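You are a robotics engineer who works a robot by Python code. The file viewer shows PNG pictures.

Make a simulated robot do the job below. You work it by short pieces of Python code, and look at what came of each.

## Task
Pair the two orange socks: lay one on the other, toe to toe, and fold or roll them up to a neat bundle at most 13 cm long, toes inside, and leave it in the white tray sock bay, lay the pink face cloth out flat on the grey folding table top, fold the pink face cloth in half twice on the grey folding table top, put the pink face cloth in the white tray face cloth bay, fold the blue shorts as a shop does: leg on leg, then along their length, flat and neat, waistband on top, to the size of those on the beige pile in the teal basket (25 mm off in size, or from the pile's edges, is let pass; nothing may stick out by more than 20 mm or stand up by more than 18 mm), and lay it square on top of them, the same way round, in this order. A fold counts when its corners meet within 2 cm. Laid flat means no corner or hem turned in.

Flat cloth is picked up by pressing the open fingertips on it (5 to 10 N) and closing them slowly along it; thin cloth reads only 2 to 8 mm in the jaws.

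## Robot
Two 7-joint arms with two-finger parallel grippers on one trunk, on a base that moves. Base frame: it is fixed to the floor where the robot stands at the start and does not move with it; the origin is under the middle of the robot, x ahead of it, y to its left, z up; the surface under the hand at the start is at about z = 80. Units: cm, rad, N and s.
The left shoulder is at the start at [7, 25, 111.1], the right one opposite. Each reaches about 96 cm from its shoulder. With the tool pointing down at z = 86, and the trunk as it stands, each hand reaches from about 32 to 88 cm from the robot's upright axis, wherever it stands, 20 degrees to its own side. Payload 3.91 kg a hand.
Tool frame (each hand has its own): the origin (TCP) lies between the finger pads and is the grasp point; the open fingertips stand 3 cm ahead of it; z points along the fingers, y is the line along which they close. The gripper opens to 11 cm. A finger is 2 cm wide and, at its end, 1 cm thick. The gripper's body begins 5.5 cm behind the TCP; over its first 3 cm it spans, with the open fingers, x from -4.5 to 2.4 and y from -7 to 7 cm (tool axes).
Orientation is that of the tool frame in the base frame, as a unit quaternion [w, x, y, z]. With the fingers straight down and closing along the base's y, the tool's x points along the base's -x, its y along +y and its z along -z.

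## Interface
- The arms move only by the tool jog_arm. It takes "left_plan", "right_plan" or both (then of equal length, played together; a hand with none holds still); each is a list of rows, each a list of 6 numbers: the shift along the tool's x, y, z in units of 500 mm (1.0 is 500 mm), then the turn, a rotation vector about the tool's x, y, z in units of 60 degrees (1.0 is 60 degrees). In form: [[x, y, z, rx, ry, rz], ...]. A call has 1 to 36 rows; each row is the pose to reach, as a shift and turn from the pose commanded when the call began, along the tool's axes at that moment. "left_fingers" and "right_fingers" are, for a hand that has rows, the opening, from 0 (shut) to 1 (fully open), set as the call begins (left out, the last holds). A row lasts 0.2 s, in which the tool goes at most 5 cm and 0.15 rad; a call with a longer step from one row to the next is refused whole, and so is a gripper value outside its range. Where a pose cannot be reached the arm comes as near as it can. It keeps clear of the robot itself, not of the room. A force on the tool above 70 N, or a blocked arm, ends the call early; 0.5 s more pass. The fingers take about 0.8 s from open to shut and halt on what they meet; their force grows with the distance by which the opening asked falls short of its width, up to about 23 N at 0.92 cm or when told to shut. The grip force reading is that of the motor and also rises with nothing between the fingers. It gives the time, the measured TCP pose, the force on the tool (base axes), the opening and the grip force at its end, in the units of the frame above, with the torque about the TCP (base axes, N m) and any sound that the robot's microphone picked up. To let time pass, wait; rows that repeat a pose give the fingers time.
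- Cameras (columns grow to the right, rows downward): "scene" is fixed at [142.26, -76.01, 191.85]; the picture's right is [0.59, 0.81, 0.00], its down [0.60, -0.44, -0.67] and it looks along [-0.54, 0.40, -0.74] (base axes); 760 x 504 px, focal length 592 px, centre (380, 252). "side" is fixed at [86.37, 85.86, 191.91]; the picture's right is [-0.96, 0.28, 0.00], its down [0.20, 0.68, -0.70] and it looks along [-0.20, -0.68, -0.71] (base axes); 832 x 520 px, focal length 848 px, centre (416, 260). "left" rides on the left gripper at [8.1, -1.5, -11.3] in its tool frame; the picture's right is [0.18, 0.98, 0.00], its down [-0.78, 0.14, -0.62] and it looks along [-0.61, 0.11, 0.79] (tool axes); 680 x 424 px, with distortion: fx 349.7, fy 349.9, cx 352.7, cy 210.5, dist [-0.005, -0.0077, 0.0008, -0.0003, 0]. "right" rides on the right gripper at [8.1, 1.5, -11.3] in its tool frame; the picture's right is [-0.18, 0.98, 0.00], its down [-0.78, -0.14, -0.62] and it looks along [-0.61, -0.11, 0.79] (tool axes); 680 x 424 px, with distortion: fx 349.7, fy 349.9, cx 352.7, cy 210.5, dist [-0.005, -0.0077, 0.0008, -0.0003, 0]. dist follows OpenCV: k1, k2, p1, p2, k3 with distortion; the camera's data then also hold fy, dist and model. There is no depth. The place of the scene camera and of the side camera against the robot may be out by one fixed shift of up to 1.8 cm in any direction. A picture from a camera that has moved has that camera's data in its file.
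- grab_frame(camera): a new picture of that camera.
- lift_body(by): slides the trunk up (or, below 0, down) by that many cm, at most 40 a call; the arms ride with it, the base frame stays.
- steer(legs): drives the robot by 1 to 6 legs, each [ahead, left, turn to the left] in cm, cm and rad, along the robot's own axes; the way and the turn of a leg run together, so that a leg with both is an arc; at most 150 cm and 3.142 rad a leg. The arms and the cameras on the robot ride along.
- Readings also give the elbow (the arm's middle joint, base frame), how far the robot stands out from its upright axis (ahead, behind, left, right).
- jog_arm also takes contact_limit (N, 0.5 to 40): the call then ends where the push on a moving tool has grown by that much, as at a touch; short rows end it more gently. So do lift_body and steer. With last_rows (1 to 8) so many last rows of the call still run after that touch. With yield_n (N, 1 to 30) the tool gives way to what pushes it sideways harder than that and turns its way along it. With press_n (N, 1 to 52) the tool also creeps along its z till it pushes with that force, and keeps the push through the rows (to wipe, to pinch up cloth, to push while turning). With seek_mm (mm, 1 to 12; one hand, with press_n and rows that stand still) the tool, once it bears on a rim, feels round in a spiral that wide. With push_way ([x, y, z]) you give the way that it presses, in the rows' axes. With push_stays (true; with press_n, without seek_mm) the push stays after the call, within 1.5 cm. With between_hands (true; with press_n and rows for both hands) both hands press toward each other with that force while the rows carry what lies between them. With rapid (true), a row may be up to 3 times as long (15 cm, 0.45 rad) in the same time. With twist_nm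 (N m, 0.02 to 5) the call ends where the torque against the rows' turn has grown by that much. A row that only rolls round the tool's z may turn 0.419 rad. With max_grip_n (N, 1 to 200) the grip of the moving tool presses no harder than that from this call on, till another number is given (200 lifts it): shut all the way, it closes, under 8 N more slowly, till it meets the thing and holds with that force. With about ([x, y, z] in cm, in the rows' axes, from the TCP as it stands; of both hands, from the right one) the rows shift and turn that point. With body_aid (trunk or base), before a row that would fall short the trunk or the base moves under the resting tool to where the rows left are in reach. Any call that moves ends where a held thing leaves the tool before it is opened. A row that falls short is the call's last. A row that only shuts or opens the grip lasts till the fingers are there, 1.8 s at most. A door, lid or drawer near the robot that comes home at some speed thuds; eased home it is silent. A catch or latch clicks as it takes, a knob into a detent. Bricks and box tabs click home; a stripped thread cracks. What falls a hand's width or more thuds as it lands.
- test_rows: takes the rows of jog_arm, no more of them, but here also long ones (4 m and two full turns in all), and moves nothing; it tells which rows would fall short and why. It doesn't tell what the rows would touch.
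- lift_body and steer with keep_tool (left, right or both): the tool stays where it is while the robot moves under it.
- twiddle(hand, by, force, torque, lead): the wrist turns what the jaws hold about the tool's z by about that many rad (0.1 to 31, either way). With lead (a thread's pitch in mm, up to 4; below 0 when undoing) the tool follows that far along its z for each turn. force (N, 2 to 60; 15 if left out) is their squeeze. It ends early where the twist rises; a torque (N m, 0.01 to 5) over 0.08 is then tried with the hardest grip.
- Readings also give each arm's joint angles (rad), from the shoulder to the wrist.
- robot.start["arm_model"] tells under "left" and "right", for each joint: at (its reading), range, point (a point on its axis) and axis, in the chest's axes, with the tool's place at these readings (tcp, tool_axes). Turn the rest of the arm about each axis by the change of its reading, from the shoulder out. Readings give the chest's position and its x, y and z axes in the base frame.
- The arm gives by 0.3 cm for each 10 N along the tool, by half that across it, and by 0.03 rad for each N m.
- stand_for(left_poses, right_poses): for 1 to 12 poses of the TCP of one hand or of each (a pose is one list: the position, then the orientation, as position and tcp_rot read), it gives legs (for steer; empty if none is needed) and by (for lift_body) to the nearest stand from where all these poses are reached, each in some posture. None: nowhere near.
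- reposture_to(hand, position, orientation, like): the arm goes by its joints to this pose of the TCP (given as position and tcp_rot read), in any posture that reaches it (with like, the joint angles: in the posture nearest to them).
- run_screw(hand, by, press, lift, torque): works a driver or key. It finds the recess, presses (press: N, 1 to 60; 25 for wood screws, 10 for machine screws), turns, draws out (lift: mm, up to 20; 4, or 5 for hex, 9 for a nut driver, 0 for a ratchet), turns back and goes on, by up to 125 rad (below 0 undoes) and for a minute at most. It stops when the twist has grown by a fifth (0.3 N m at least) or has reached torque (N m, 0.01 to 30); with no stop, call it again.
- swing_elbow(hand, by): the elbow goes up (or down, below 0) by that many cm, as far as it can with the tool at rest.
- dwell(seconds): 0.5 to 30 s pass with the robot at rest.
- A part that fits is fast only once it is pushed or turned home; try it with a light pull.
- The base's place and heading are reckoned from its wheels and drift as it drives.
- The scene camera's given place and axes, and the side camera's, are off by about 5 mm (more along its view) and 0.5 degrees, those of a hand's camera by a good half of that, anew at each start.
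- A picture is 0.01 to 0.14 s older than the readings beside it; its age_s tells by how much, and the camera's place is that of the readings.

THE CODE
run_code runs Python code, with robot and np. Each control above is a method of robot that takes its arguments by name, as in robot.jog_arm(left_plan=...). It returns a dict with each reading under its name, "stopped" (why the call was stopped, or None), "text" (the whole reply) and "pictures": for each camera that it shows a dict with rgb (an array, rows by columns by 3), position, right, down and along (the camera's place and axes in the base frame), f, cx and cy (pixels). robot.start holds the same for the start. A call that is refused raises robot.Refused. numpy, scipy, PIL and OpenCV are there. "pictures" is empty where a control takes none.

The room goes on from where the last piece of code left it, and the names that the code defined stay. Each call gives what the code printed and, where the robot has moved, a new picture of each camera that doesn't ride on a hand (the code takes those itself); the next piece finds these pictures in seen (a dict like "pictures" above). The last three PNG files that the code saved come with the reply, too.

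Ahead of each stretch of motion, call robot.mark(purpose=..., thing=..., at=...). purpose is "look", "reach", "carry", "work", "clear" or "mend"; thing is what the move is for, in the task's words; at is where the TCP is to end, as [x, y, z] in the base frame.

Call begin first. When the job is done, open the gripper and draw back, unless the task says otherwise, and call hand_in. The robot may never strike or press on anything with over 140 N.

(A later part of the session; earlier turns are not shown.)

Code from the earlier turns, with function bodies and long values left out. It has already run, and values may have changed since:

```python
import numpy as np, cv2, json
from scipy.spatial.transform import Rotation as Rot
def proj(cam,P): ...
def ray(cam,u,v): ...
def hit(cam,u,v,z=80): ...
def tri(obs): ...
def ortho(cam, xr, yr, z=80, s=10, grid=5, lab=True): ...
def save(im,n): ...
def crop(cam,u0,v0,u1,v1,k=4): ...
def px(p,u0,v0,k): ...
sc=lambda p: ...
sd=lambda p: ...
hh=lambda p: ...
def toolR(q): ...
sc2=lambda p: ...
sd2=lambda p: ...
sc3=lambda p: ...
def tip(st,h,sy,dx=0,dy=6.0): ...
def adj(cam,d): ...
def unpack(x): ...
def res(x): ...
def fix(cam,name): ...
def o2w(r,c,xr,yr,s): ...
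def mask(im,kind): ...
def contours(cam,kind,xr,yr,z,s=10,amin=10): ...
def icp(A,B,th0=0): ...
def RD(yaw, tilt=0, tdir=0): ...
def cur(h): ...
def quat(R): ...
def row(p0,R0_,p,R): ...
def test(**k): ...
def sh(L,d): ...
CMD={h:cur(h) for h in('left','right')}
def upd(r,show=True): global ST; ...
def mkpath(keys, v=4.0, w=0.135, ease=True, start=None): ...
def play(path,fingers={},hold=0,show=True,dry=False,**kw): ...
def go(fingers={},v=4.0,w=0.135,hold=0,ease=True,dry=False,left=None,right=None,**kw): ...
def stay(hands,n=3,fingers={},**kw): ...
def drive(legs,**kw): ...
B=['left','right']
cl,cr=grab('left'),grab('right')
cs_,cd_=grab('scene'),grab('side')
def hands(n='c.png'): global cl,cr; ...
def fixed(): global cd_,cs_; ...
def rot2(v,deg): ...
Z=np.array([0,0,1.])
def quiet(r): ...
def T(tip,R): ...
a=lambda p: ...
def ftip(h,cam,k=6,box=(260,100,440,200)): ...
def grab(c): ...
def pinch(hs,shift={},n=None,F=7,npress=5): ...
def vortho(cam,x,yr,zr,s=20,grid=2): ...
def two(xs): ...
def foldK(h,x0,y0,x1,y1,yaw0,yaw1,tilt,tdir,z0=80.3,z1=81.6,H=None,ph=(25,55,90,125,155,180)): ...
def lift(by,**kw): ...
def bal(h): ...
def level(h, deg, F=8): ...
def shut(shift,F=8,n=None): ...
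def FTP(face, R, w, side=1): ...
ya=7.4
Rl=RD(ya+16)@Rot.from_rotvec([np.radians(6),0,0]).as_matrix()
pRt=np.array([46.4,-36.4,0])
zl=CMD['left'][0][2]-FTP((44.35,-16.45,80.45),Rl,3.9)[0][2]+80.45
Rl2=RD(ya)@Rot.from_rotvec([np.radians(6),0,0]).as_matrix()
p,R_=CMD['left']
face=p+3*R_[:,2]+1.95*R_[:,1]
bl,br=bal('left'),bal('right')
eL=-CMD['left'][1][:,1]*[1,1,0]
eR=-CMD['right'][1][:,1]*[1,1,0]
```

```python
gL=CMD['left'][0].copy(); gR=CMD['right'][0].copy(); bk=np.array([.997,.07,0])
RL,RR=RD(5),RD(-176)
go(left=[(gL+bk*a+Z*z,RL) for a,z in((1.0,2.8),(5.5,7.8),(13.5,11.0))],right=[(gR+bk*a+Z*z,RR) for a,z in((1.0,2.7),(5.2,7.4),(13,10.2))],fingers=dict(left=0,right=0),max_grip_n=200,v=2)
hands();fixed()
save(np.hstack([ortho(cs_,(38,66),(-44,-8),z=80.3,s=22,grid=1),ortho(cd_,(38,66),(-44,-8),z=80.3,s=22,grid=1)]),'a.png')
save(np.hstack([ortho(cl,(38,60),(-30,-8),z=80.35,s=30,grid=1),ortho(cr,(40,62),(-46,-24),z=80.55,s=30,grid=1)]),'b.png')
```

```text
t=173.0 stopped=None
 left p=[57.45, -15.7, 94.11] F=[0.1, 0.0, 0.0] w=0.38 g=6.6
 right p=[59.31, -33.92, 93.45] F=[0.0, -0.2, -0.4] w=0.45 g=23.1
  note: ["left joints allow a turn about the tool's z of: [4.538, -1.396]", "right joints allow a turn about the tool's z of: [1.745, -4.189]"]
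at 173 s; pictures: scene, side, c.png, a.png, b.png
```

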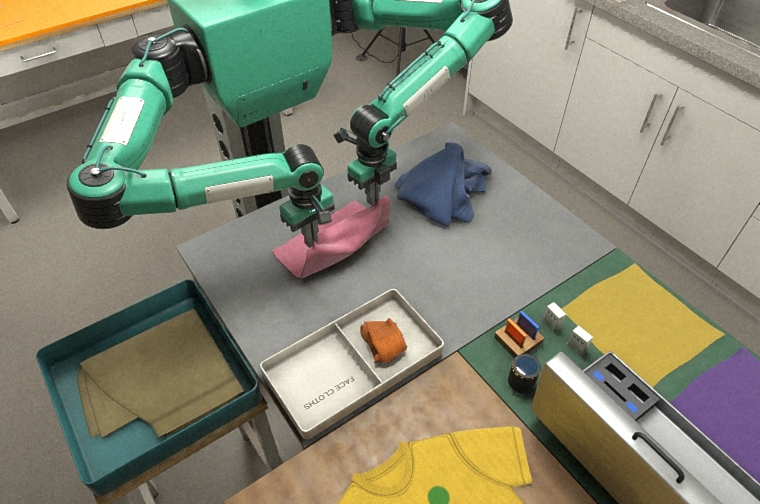

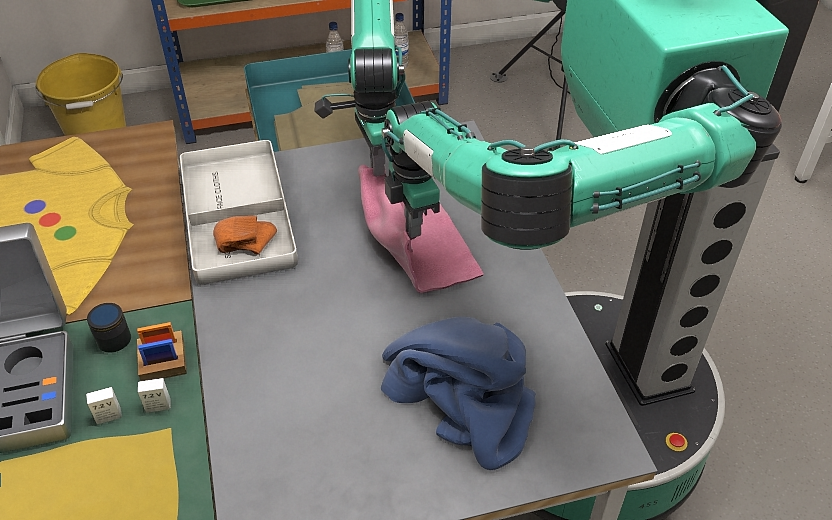

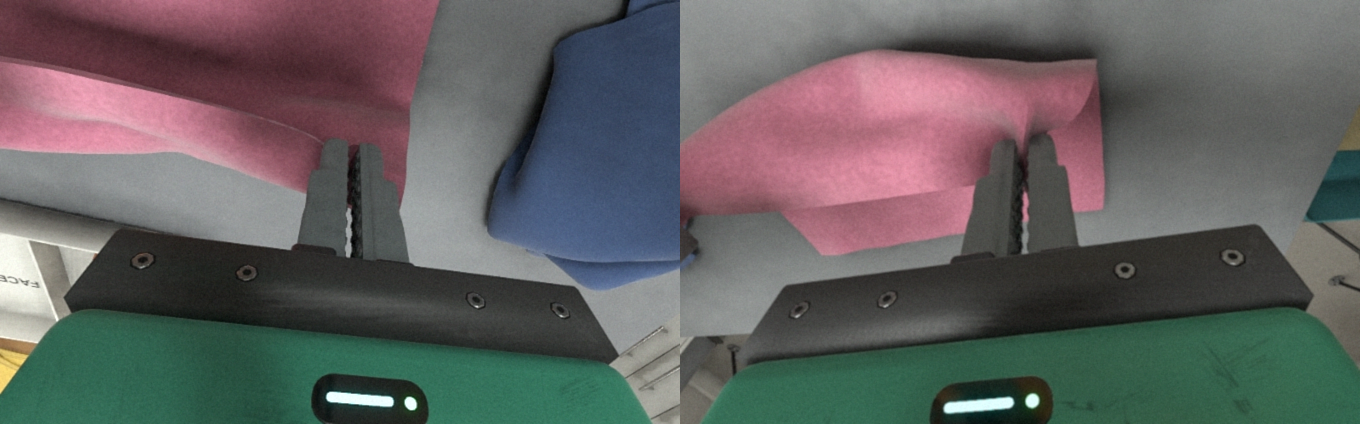

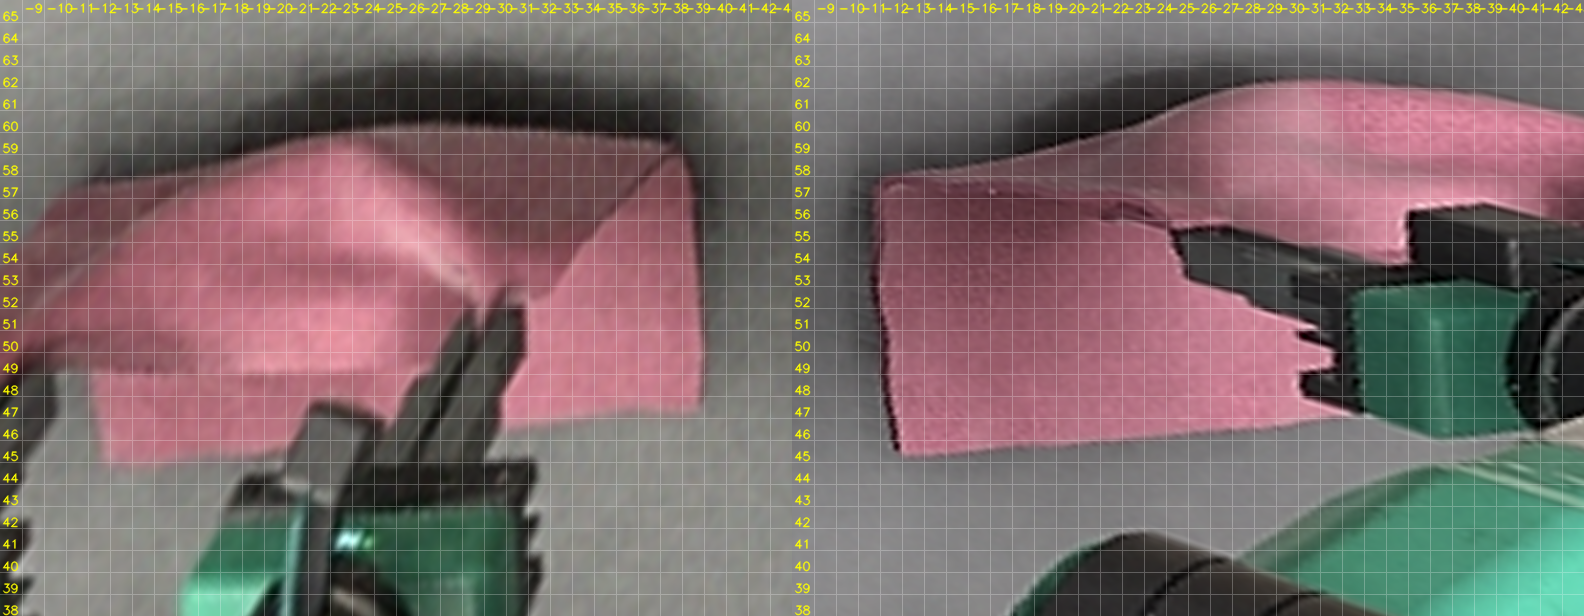

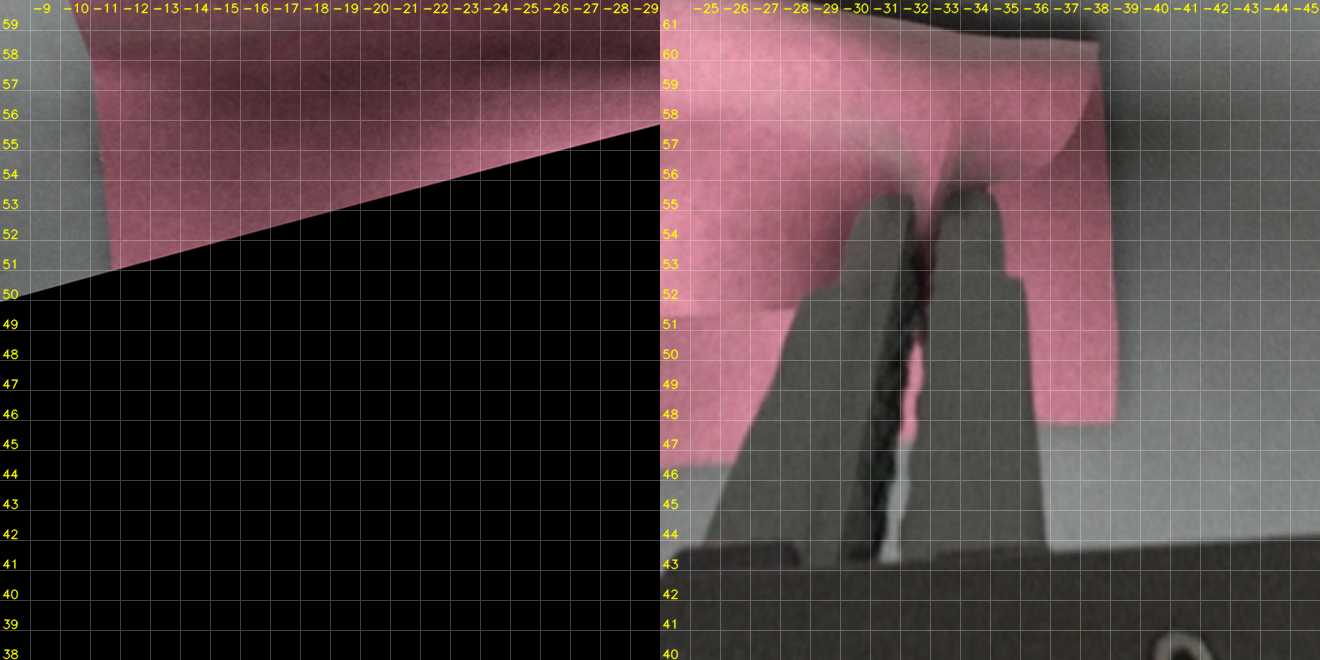

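```python
tL=np.array([46.0,-16.95,83.35]); tR=np.array([48.8,-35.1,83.6]); bk=np.array([.996,.09,0])
robot.mark(purpose='work',thing='first fold of the pink face cloth, corner on corner',at=list(tR+Z*.3))
pl=[(16,9.0),(15.5,7.6),(10.5,7.6),(5.8,5.8),(2.3,3.3),(0.5,1.7)]
pr=[(15,8.3),(14.5,7.0),(9.8,7.0),(5.4,5.4),(2.2,3.1),(0.5,1.7)]
go(left=[(tL+bk*a+Z*z,RL) for a,z in pl],right=[(tR+bk*a+Z*z,RR) for a,z in pr],v=2)
hands();fixed()
save(np.hstack([ortho(cs_,(38,66),(-44,-8),z=80.5,s=22,grid=1),ortho(cd_,(38,66),(-44,-8),z=80.5,s=22,grid=1)]),'a.png')
save(np.hstack([ortho(cl,(38,60),(-30,-8),z=80.35,s=30,grid=1),ortho(cr,(40,62),(-46,-24),z=80.55,s=30,grid=1)]),'b.png')
```

```text
t=176.8 stopped=None
 left p=[46.52, -16.97, 85.05] F=[0.1, -0.1, 0.2] w=0.38 g=6.2
 right p=[49.38, -34.96, 85.2] F=[-0.2, -0.3, -0.5] w=0.45 g=22.8
  note: ["left joints allow a turn about the tool's z of: [5.061, -1.047]", "right joints allow a turn about the tool's z of: [1.571, -4.712]"]
at 177 s; pictures: scene, side, c.png, a.png, b.png
```

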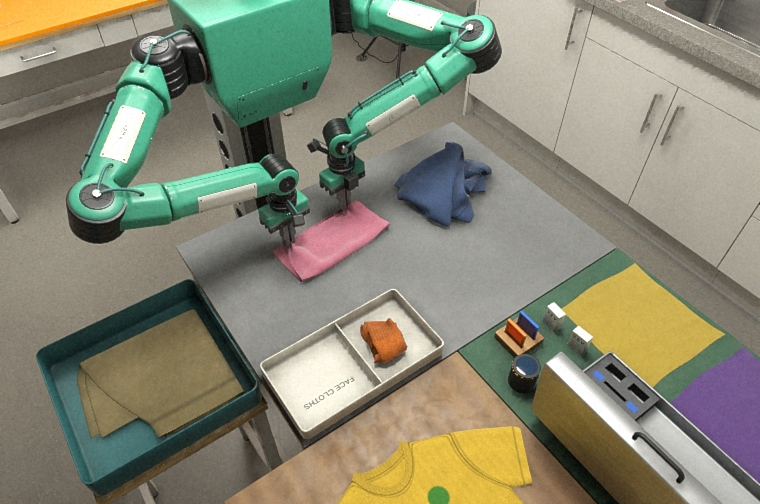

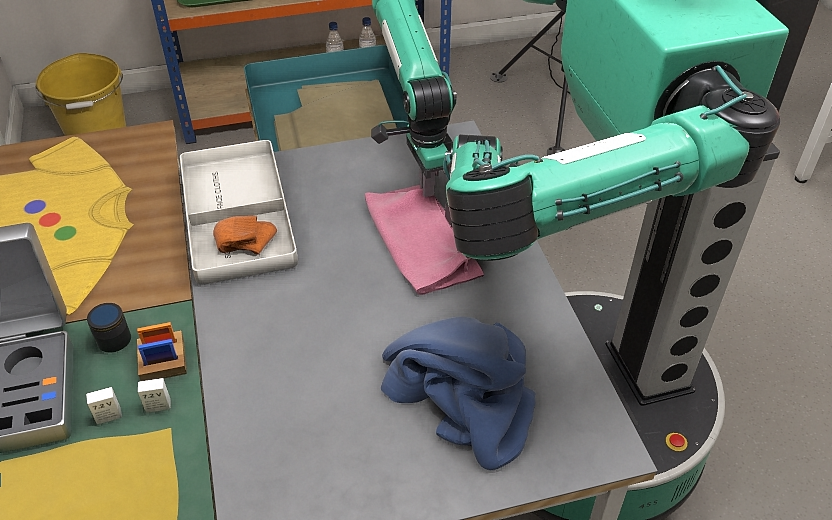

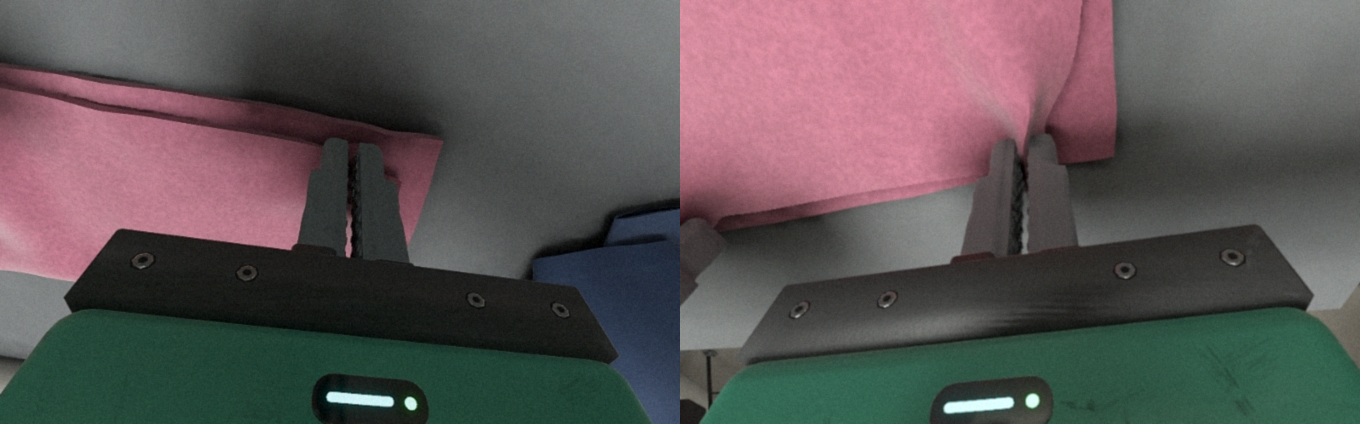

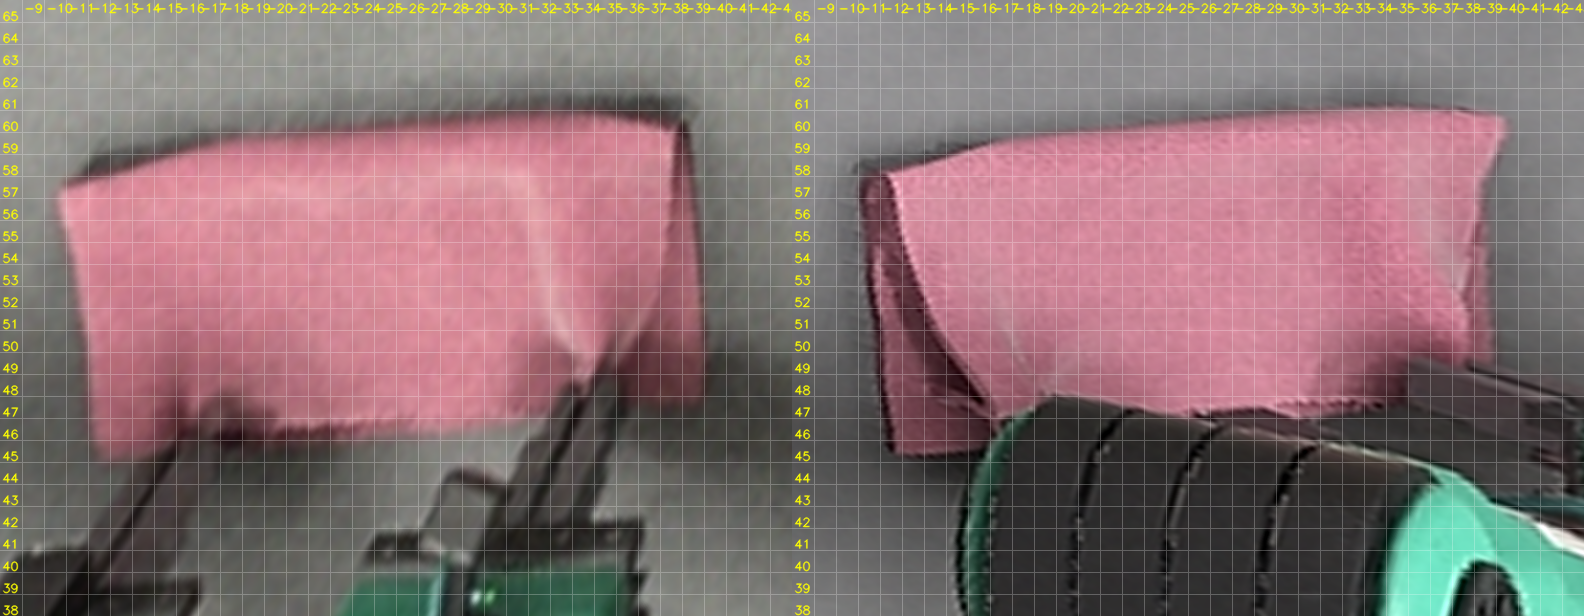

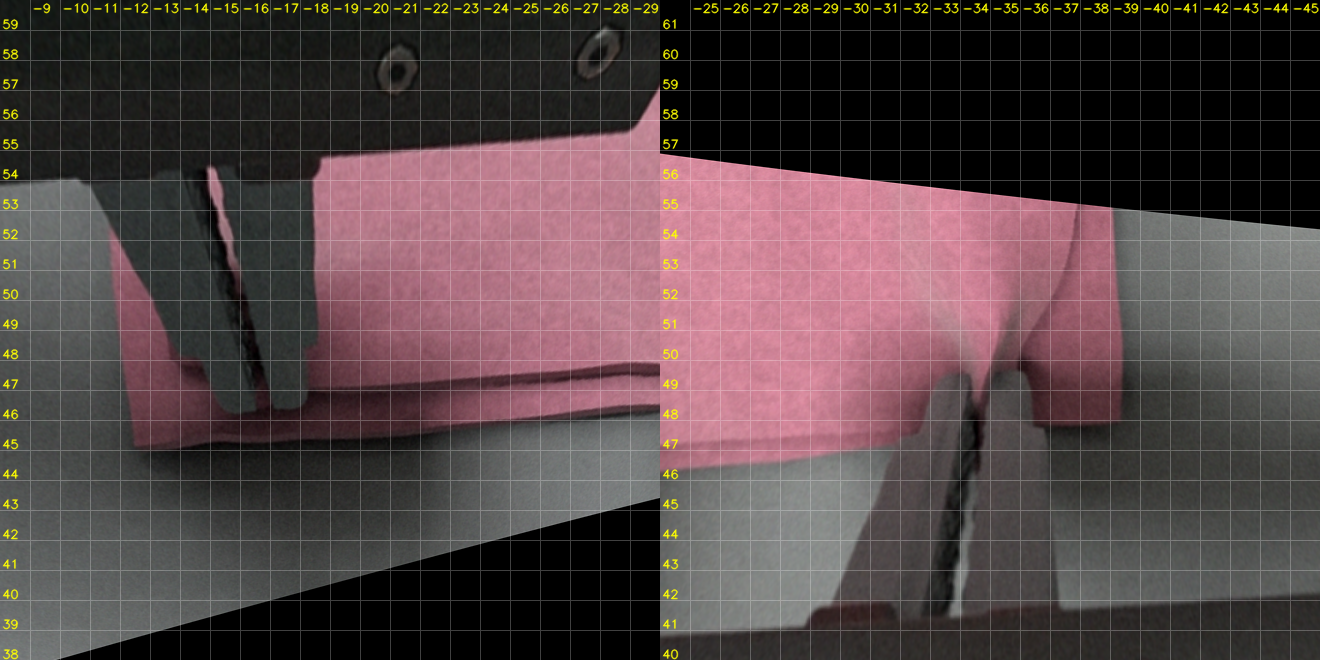

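```python
go(left=[((46.0,-16.95,83.85),RL)],right=[((48.8,-35.1,84.1),RR)],v=1)
robot.mark(purpose='clear',thing='pink face cloth, folded once',at=[48.9,-36.7,88])
play({h:[(CMD[h][0]+CMD[h][1][:,1]*s+Z*z,CMD[h][1]) for s,z in((1.3,0),(1.6,0),(1.6,0),(1.6,1.2),(1.6,3.2),(1.6,4.5))] for h in B},fingers=dict(left=3.7,right=3.7))
hands();fixed()
save(np.hstack([ortho(cs_,(38,66),(-44,-8),z=80.5,s=22,grid=1),ortho(cd_,(38,66),(-44,-8),z=80.5,s=22,grid=1)]),'a.png')
save(np.hstack([ortho(cl,(38,60),(-30,-8),z=80.55,s=30,grid=1),ortho(cr,(40,62),(-46,-24),z=80.75,s=30,grid=1)]),'b.png')
```

```text
t=178.4 stopped=None
 left p=[46.06, -17.02, 83.82] F=[0.3, 0.0, 1.7] w=0.38 g=6.1
 right p=[48.83, -34.95, 84.05] F=[0.4, -0.4, 0.5] w=0.45 g=23.5
  note: ["left joints allow a turn about the tool's z of: [5.061, -1.047]", "right joints allow a turn about the tool's z of: [1.571, -4.712]"]
t=180.0 stopped=None
 left p=[45.84, -15.41, 88.25] F=[-0.4, -0.1, 0.1] w=3.67 g=0.0
 right p=[48.9, -36.59, 88.54] F=[0.1, -0.1, -0.7] w=3.65 g=0.1
  note: ["left joints allow a turn about the tool's z of: [5.061, -1.047]", "right joints allow a turn about the tool's z of: [1.571, -4.538]"]
at 180 s; pictures: scene, side, c.png, a.png, b.png
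```

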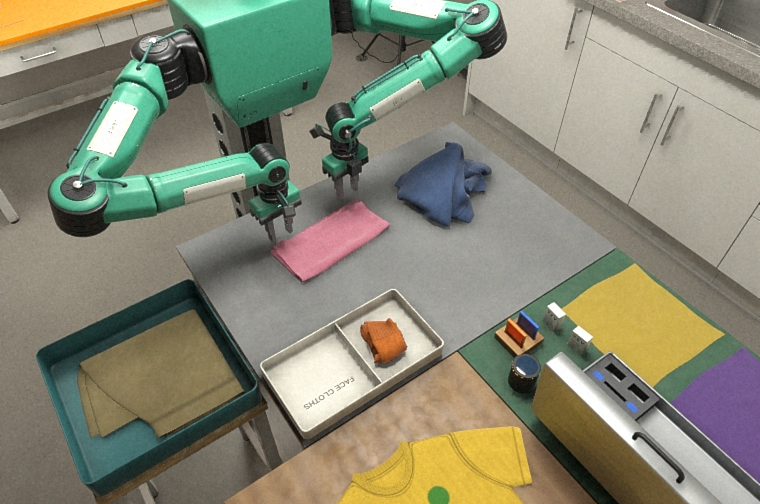

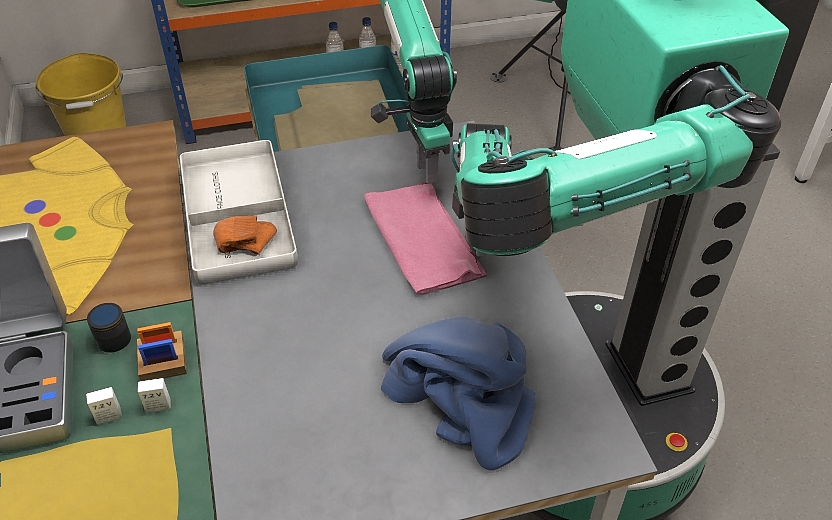

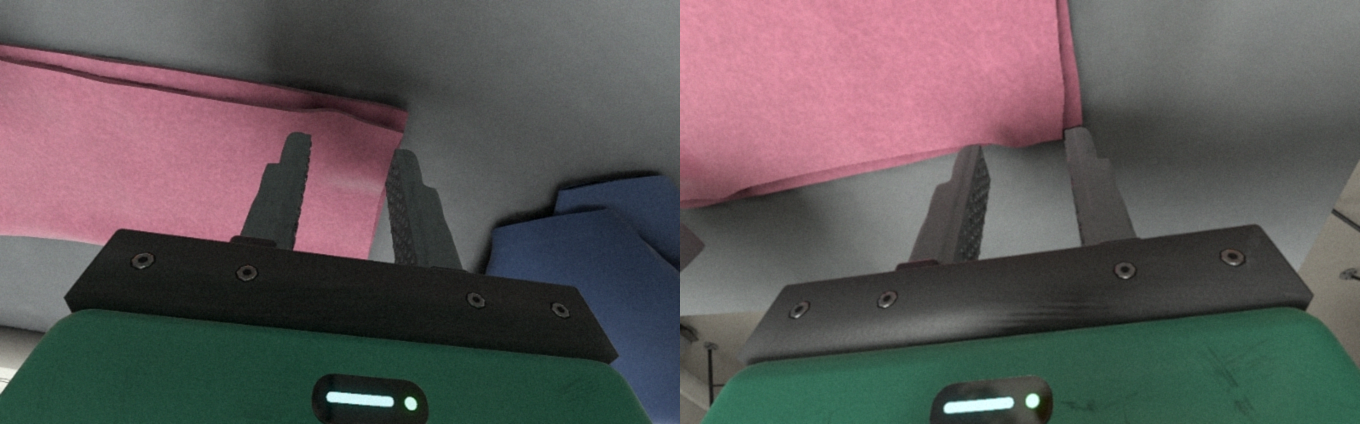

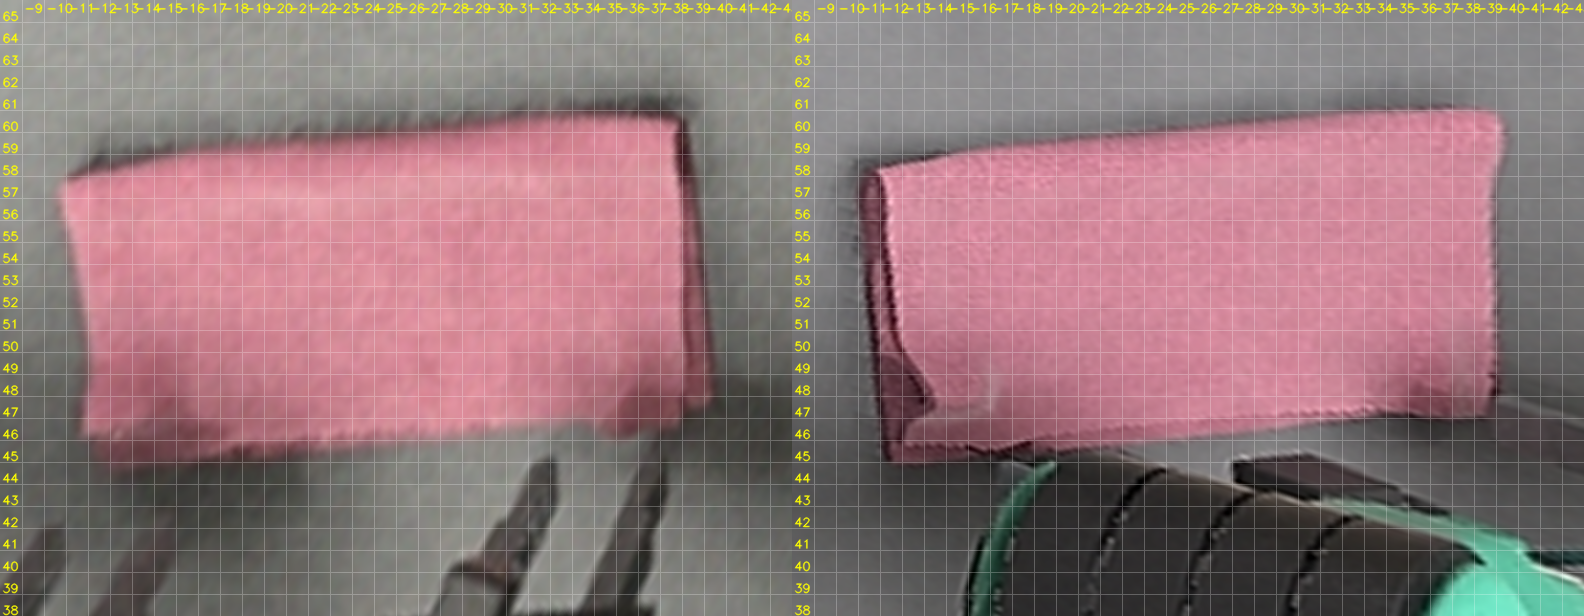

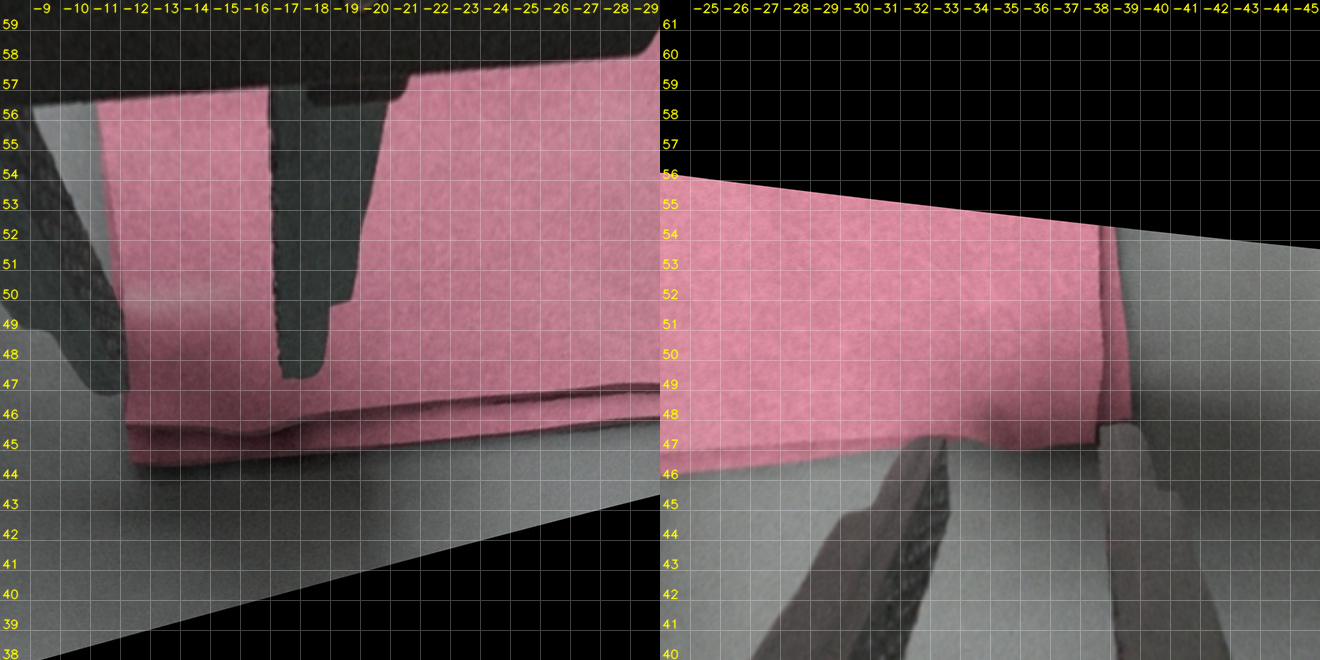

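```python
mR=np.array([54.3,-38.6,0]); iR=np.array([-.056,.998,0])
robot.mark(purpose='reach',thing='right end of the folded face cloth',at=list(mR+iR*3+Z*83.7))
K=dict(left=[((49,-20,89),RD(4)),((53.5,-32,88),RD(3.2)),(mR+iR*3+Z*86,RD(3.2))],right=[((53,-47,92),RD(-176)),((58,-58,95),RD(-176)),((59,-60,95),RD(-176))])
r=go(**K,dry=True)
fk=[T((53.9,-32,83.5),RD(3.5,3,-84)),T((53.3,-25.5,86),RD(5,20,-84)),T((52.5,-17,82.3),RD(6.6,40,-84)),T((52.2,-14,85),RD(6.6,40,-84))]
if 'every row' in r['text']:
    go(**K,fingers=dict(left=4.3))
    hands();fixed()
    save(np.hstack([ortho(cl,(42,66),(-46,-26),z=80.55,s=30,grid=1),ortho(cs_,(42,66),(-46,-6),z=80.55,s=24,grid=1)[:576].repeat(1,0).copy() if False else cv2.copyMakeBorder(ortho(cs_,(42,66),(-44,-8),z=80.55,s=24,grid=1),0,144,0,0,0)]),'a.png')
    go(left=fk,dry=True)
```

```text
9 rows: every row is in reach
t=183.0 stopped=None
 left p=[54.18, -35.59, 85.93] F=[0.0, 0.0, -0.1] w=4.28 g=0.0
 right p=[59.08, -59.84, 94.94] F=[0.1, -0.2, -0.3] w=3.65 g=0.1
  note: ["left joints allow a turn about the tool's z of: [4.712, -1.222]", "right joints allow a turn about the tool's z of: [2.269, -3.665]"]
9 rows: every row is in reach
at 183 s; pictures: scene, side, c.png, a.png
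```

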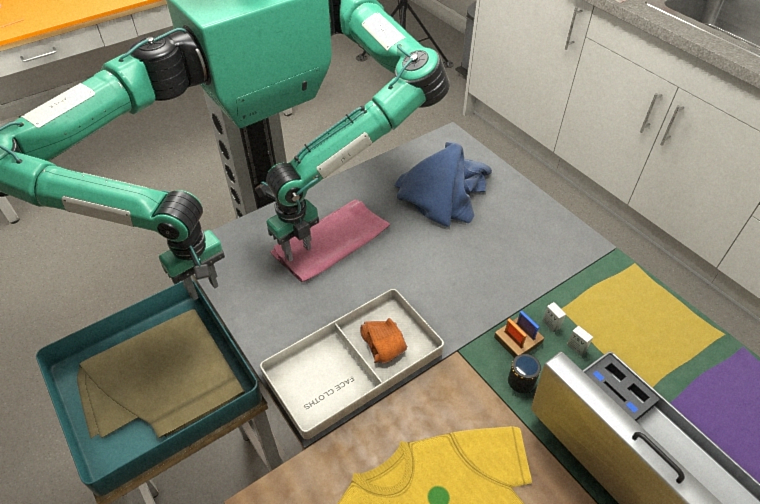

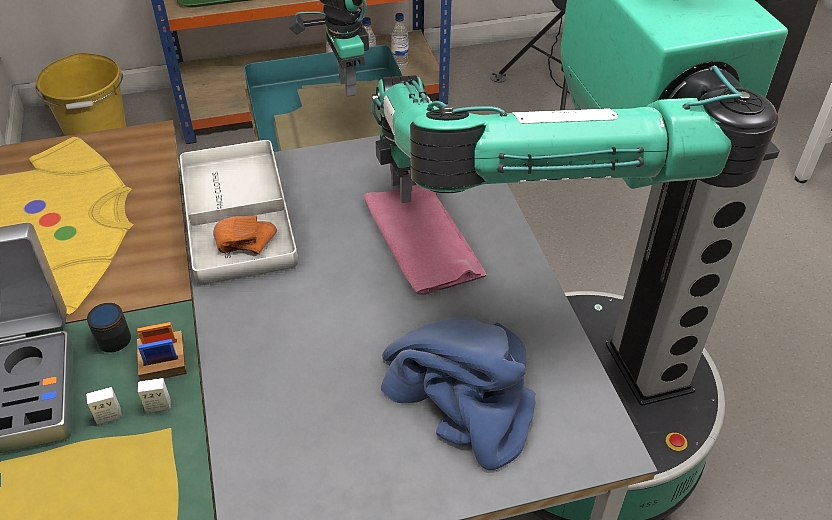

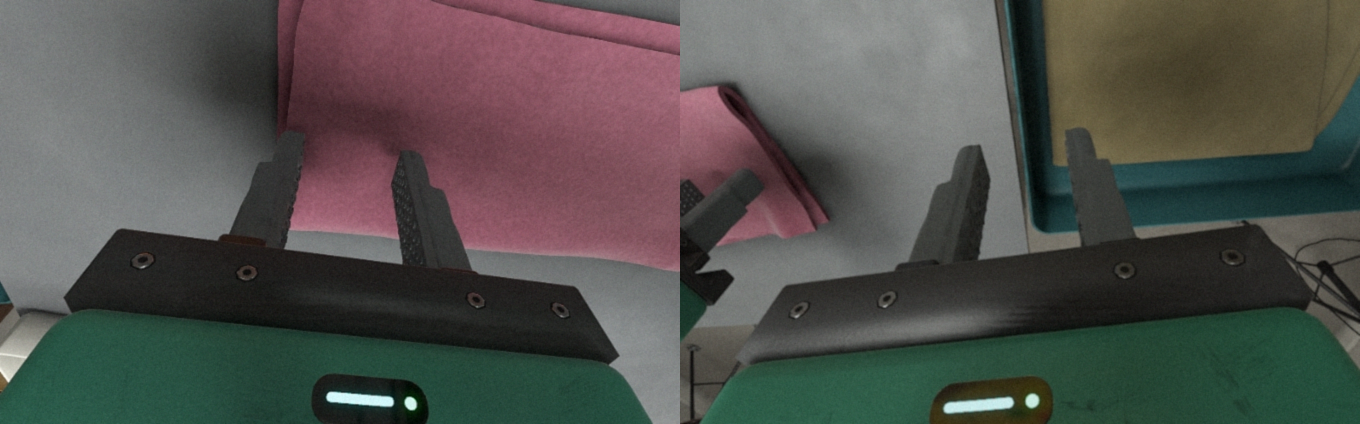

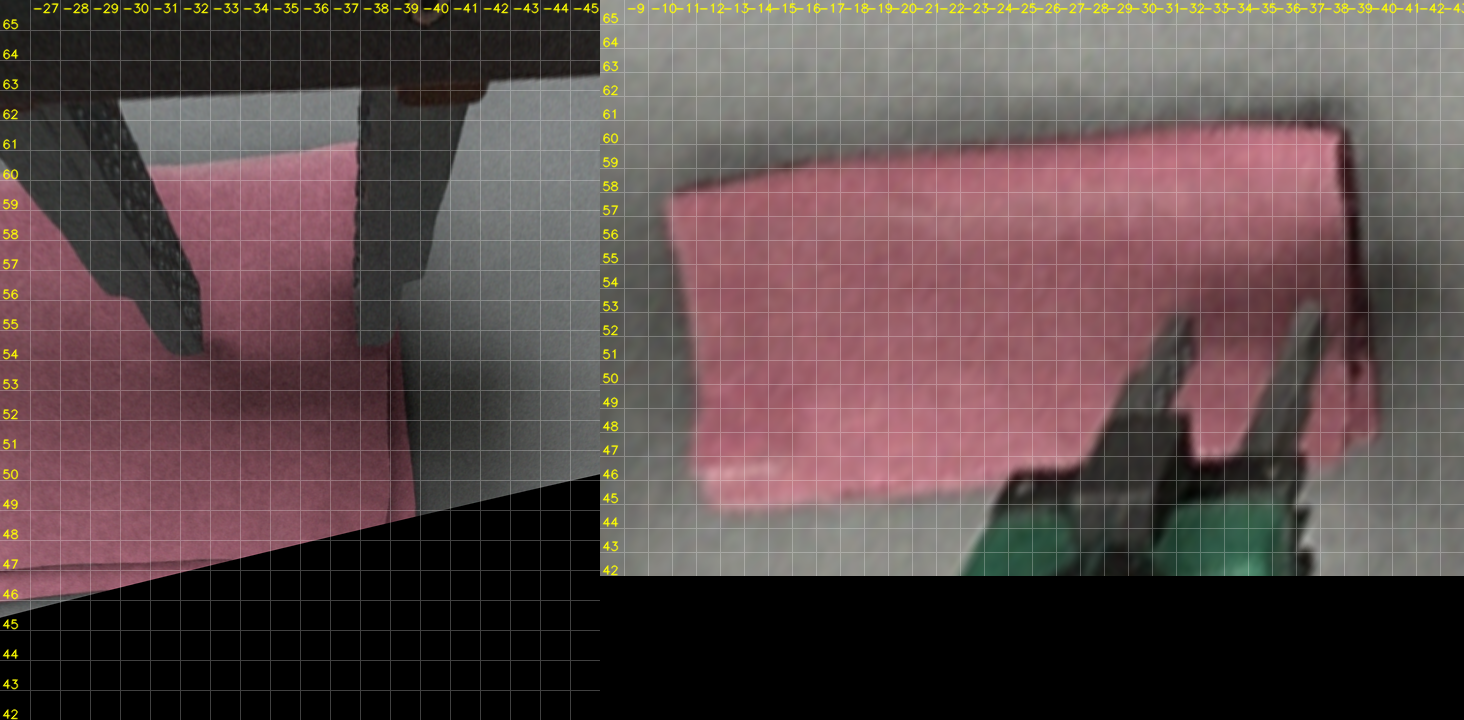

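```python
go(left=[((53.6,-35.9,83.95),RD(3.2))],v=1.2)
stay(['left'],5,press_n=8,push_stays=True)
b=bal('left'); print(b)
if abs(b[0][1])>1.2:
    play({'left':[level('left',-np.sign(b[0][1])*0.8)]*3},press_n=8,push_stays=True); print(bal('left'))
shut(dict(left=iR*1.55),n=12)
hands();fixed()
save(np.hstack([crop(cl,220,0,480,260,3),crop(cr,0,50,200,310,3)]),'a.png')
```

```text
t=184.1 stopped=None
 left p=[53.64, -35.92, 83.82] F=[0.2, 0.6, 0.7] w=4.28 g=0.0
 right p=[59.09, -59.83, 94.92] F=[0.0, -0.1, -0.2] w=3.65 g=0.1
  note: ["left joints allow a turn about the tool's z of: [4.712, -1.222]"]
t=185.3 stopped=None
 left p=[53.62, -35.92, 83.5] F=[0.7, 1.0, 7.5] w=4.25 g=0.1
 right p=[59.07, -59.83, 94.94] F=[0.2, -0.1, -0.2] w=3.65 g=0.0
  note: ["left joints allow a turn about the tool's z of: [4.712, -1.222]"]
(array([-0.25,  0.23]), array([-0.06,  1.  ,  0.01]))
t=188.2 stopped=None
 left p=[53.52, -34.4, 83.57] F=[-0.9, -0.5, 7.8] w=1.15 g=6.7
 right p=[59.05, -59.85, 94.96] F=[0.0, 0.1, -0.3] w=3.65 g=0.0
  note: ["left joints allow a turn about the tool's z of: [4.712, -1.222]"]
at 188 s; pictures: scene, side, c.png, a.png
```

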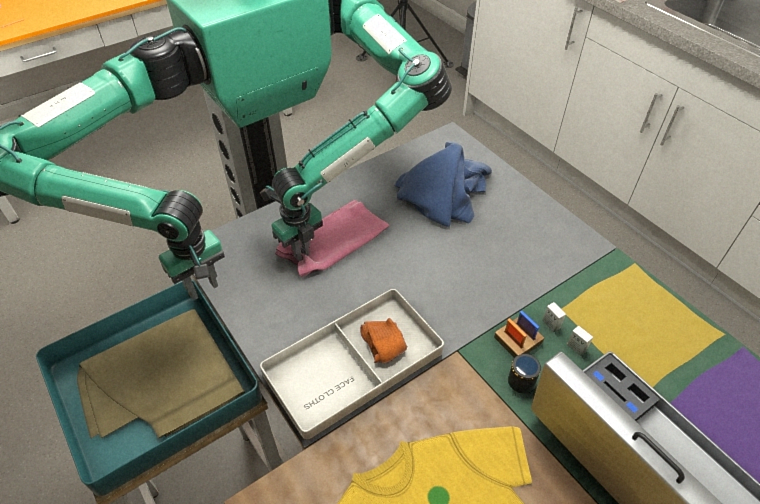

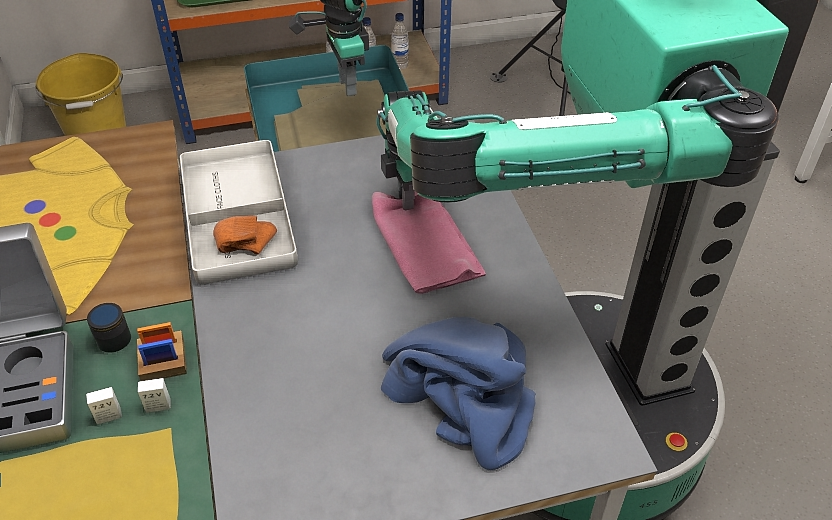

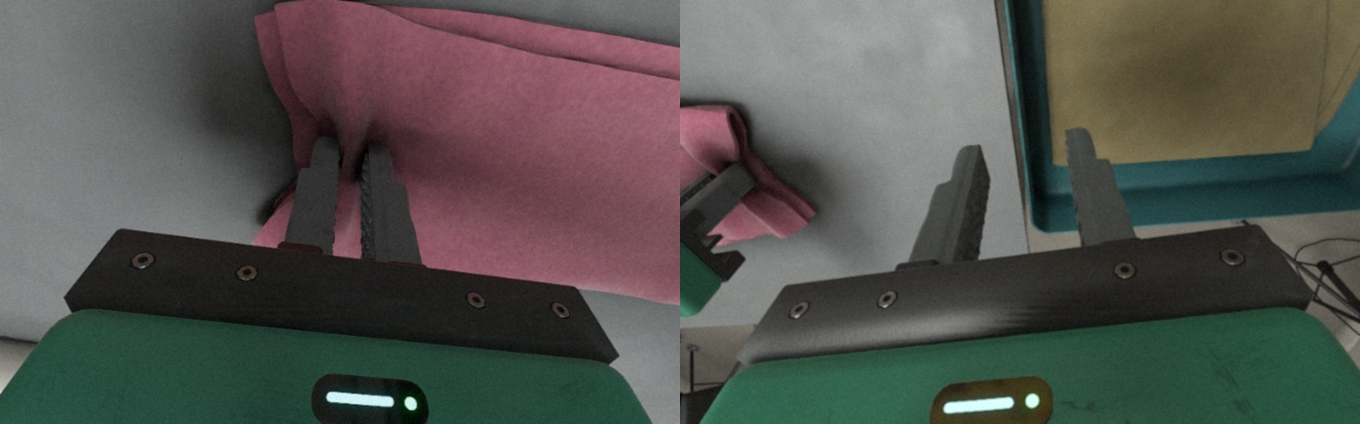

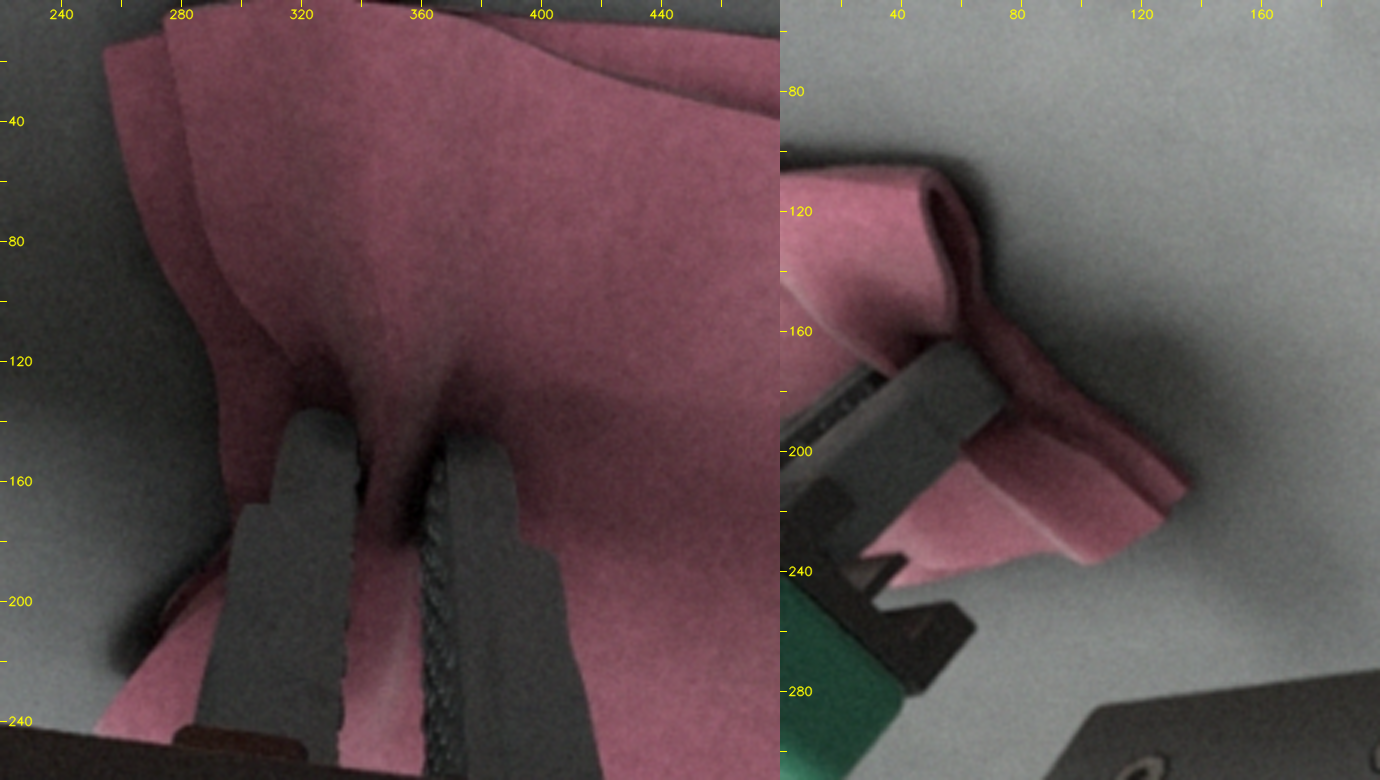

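```python
robot.mark(purpose='work',thing='second fold of the pink face cloth',at=[51.5,-15.3,84.5])
w2=1.1
fk=[FTP(p,RD(yw,t,-84),w2) for p,yw,t in[((53.35,-32.5,83.2),3.5,3),((53,-29.2,85.6),4.2,12),((52.6,-25,86.2),5,22),((52.2,-21.2,85.1),5.8,33),((51.9,-18.6,83.3),6.6,42)]]
go(left=fk,v=1.8)
hands();fixed()
save(np.hstack([ortho(cl,(40,64),(-32,-6),z=80.5,s=26,grid=1),ortho(cs_,(40,64),(-32,-6),z=80.5,s=26,grid=1)]),'a.png')
save(np.hstack([crop(cs_,300,180,400,270,7),crop(cd_,380,210,500,300,7)]),'b.png')
```

```text
t=191.5 stopped=None
 left p=[51.75, -16.89, 85.9] F=[-0.6, 0.8, -1.1] w=0.9 g=7.2
 right p=[59.07, -59.86, 94.92] F=[0.0, -0.4, -0.3] w=3.65 g=0.0
  note: ["left joints allow a turn about the tool's z of: [6.283, -1.571]"]
at 192 s; pictures: scene, side, c.png, a.png, b.png
```

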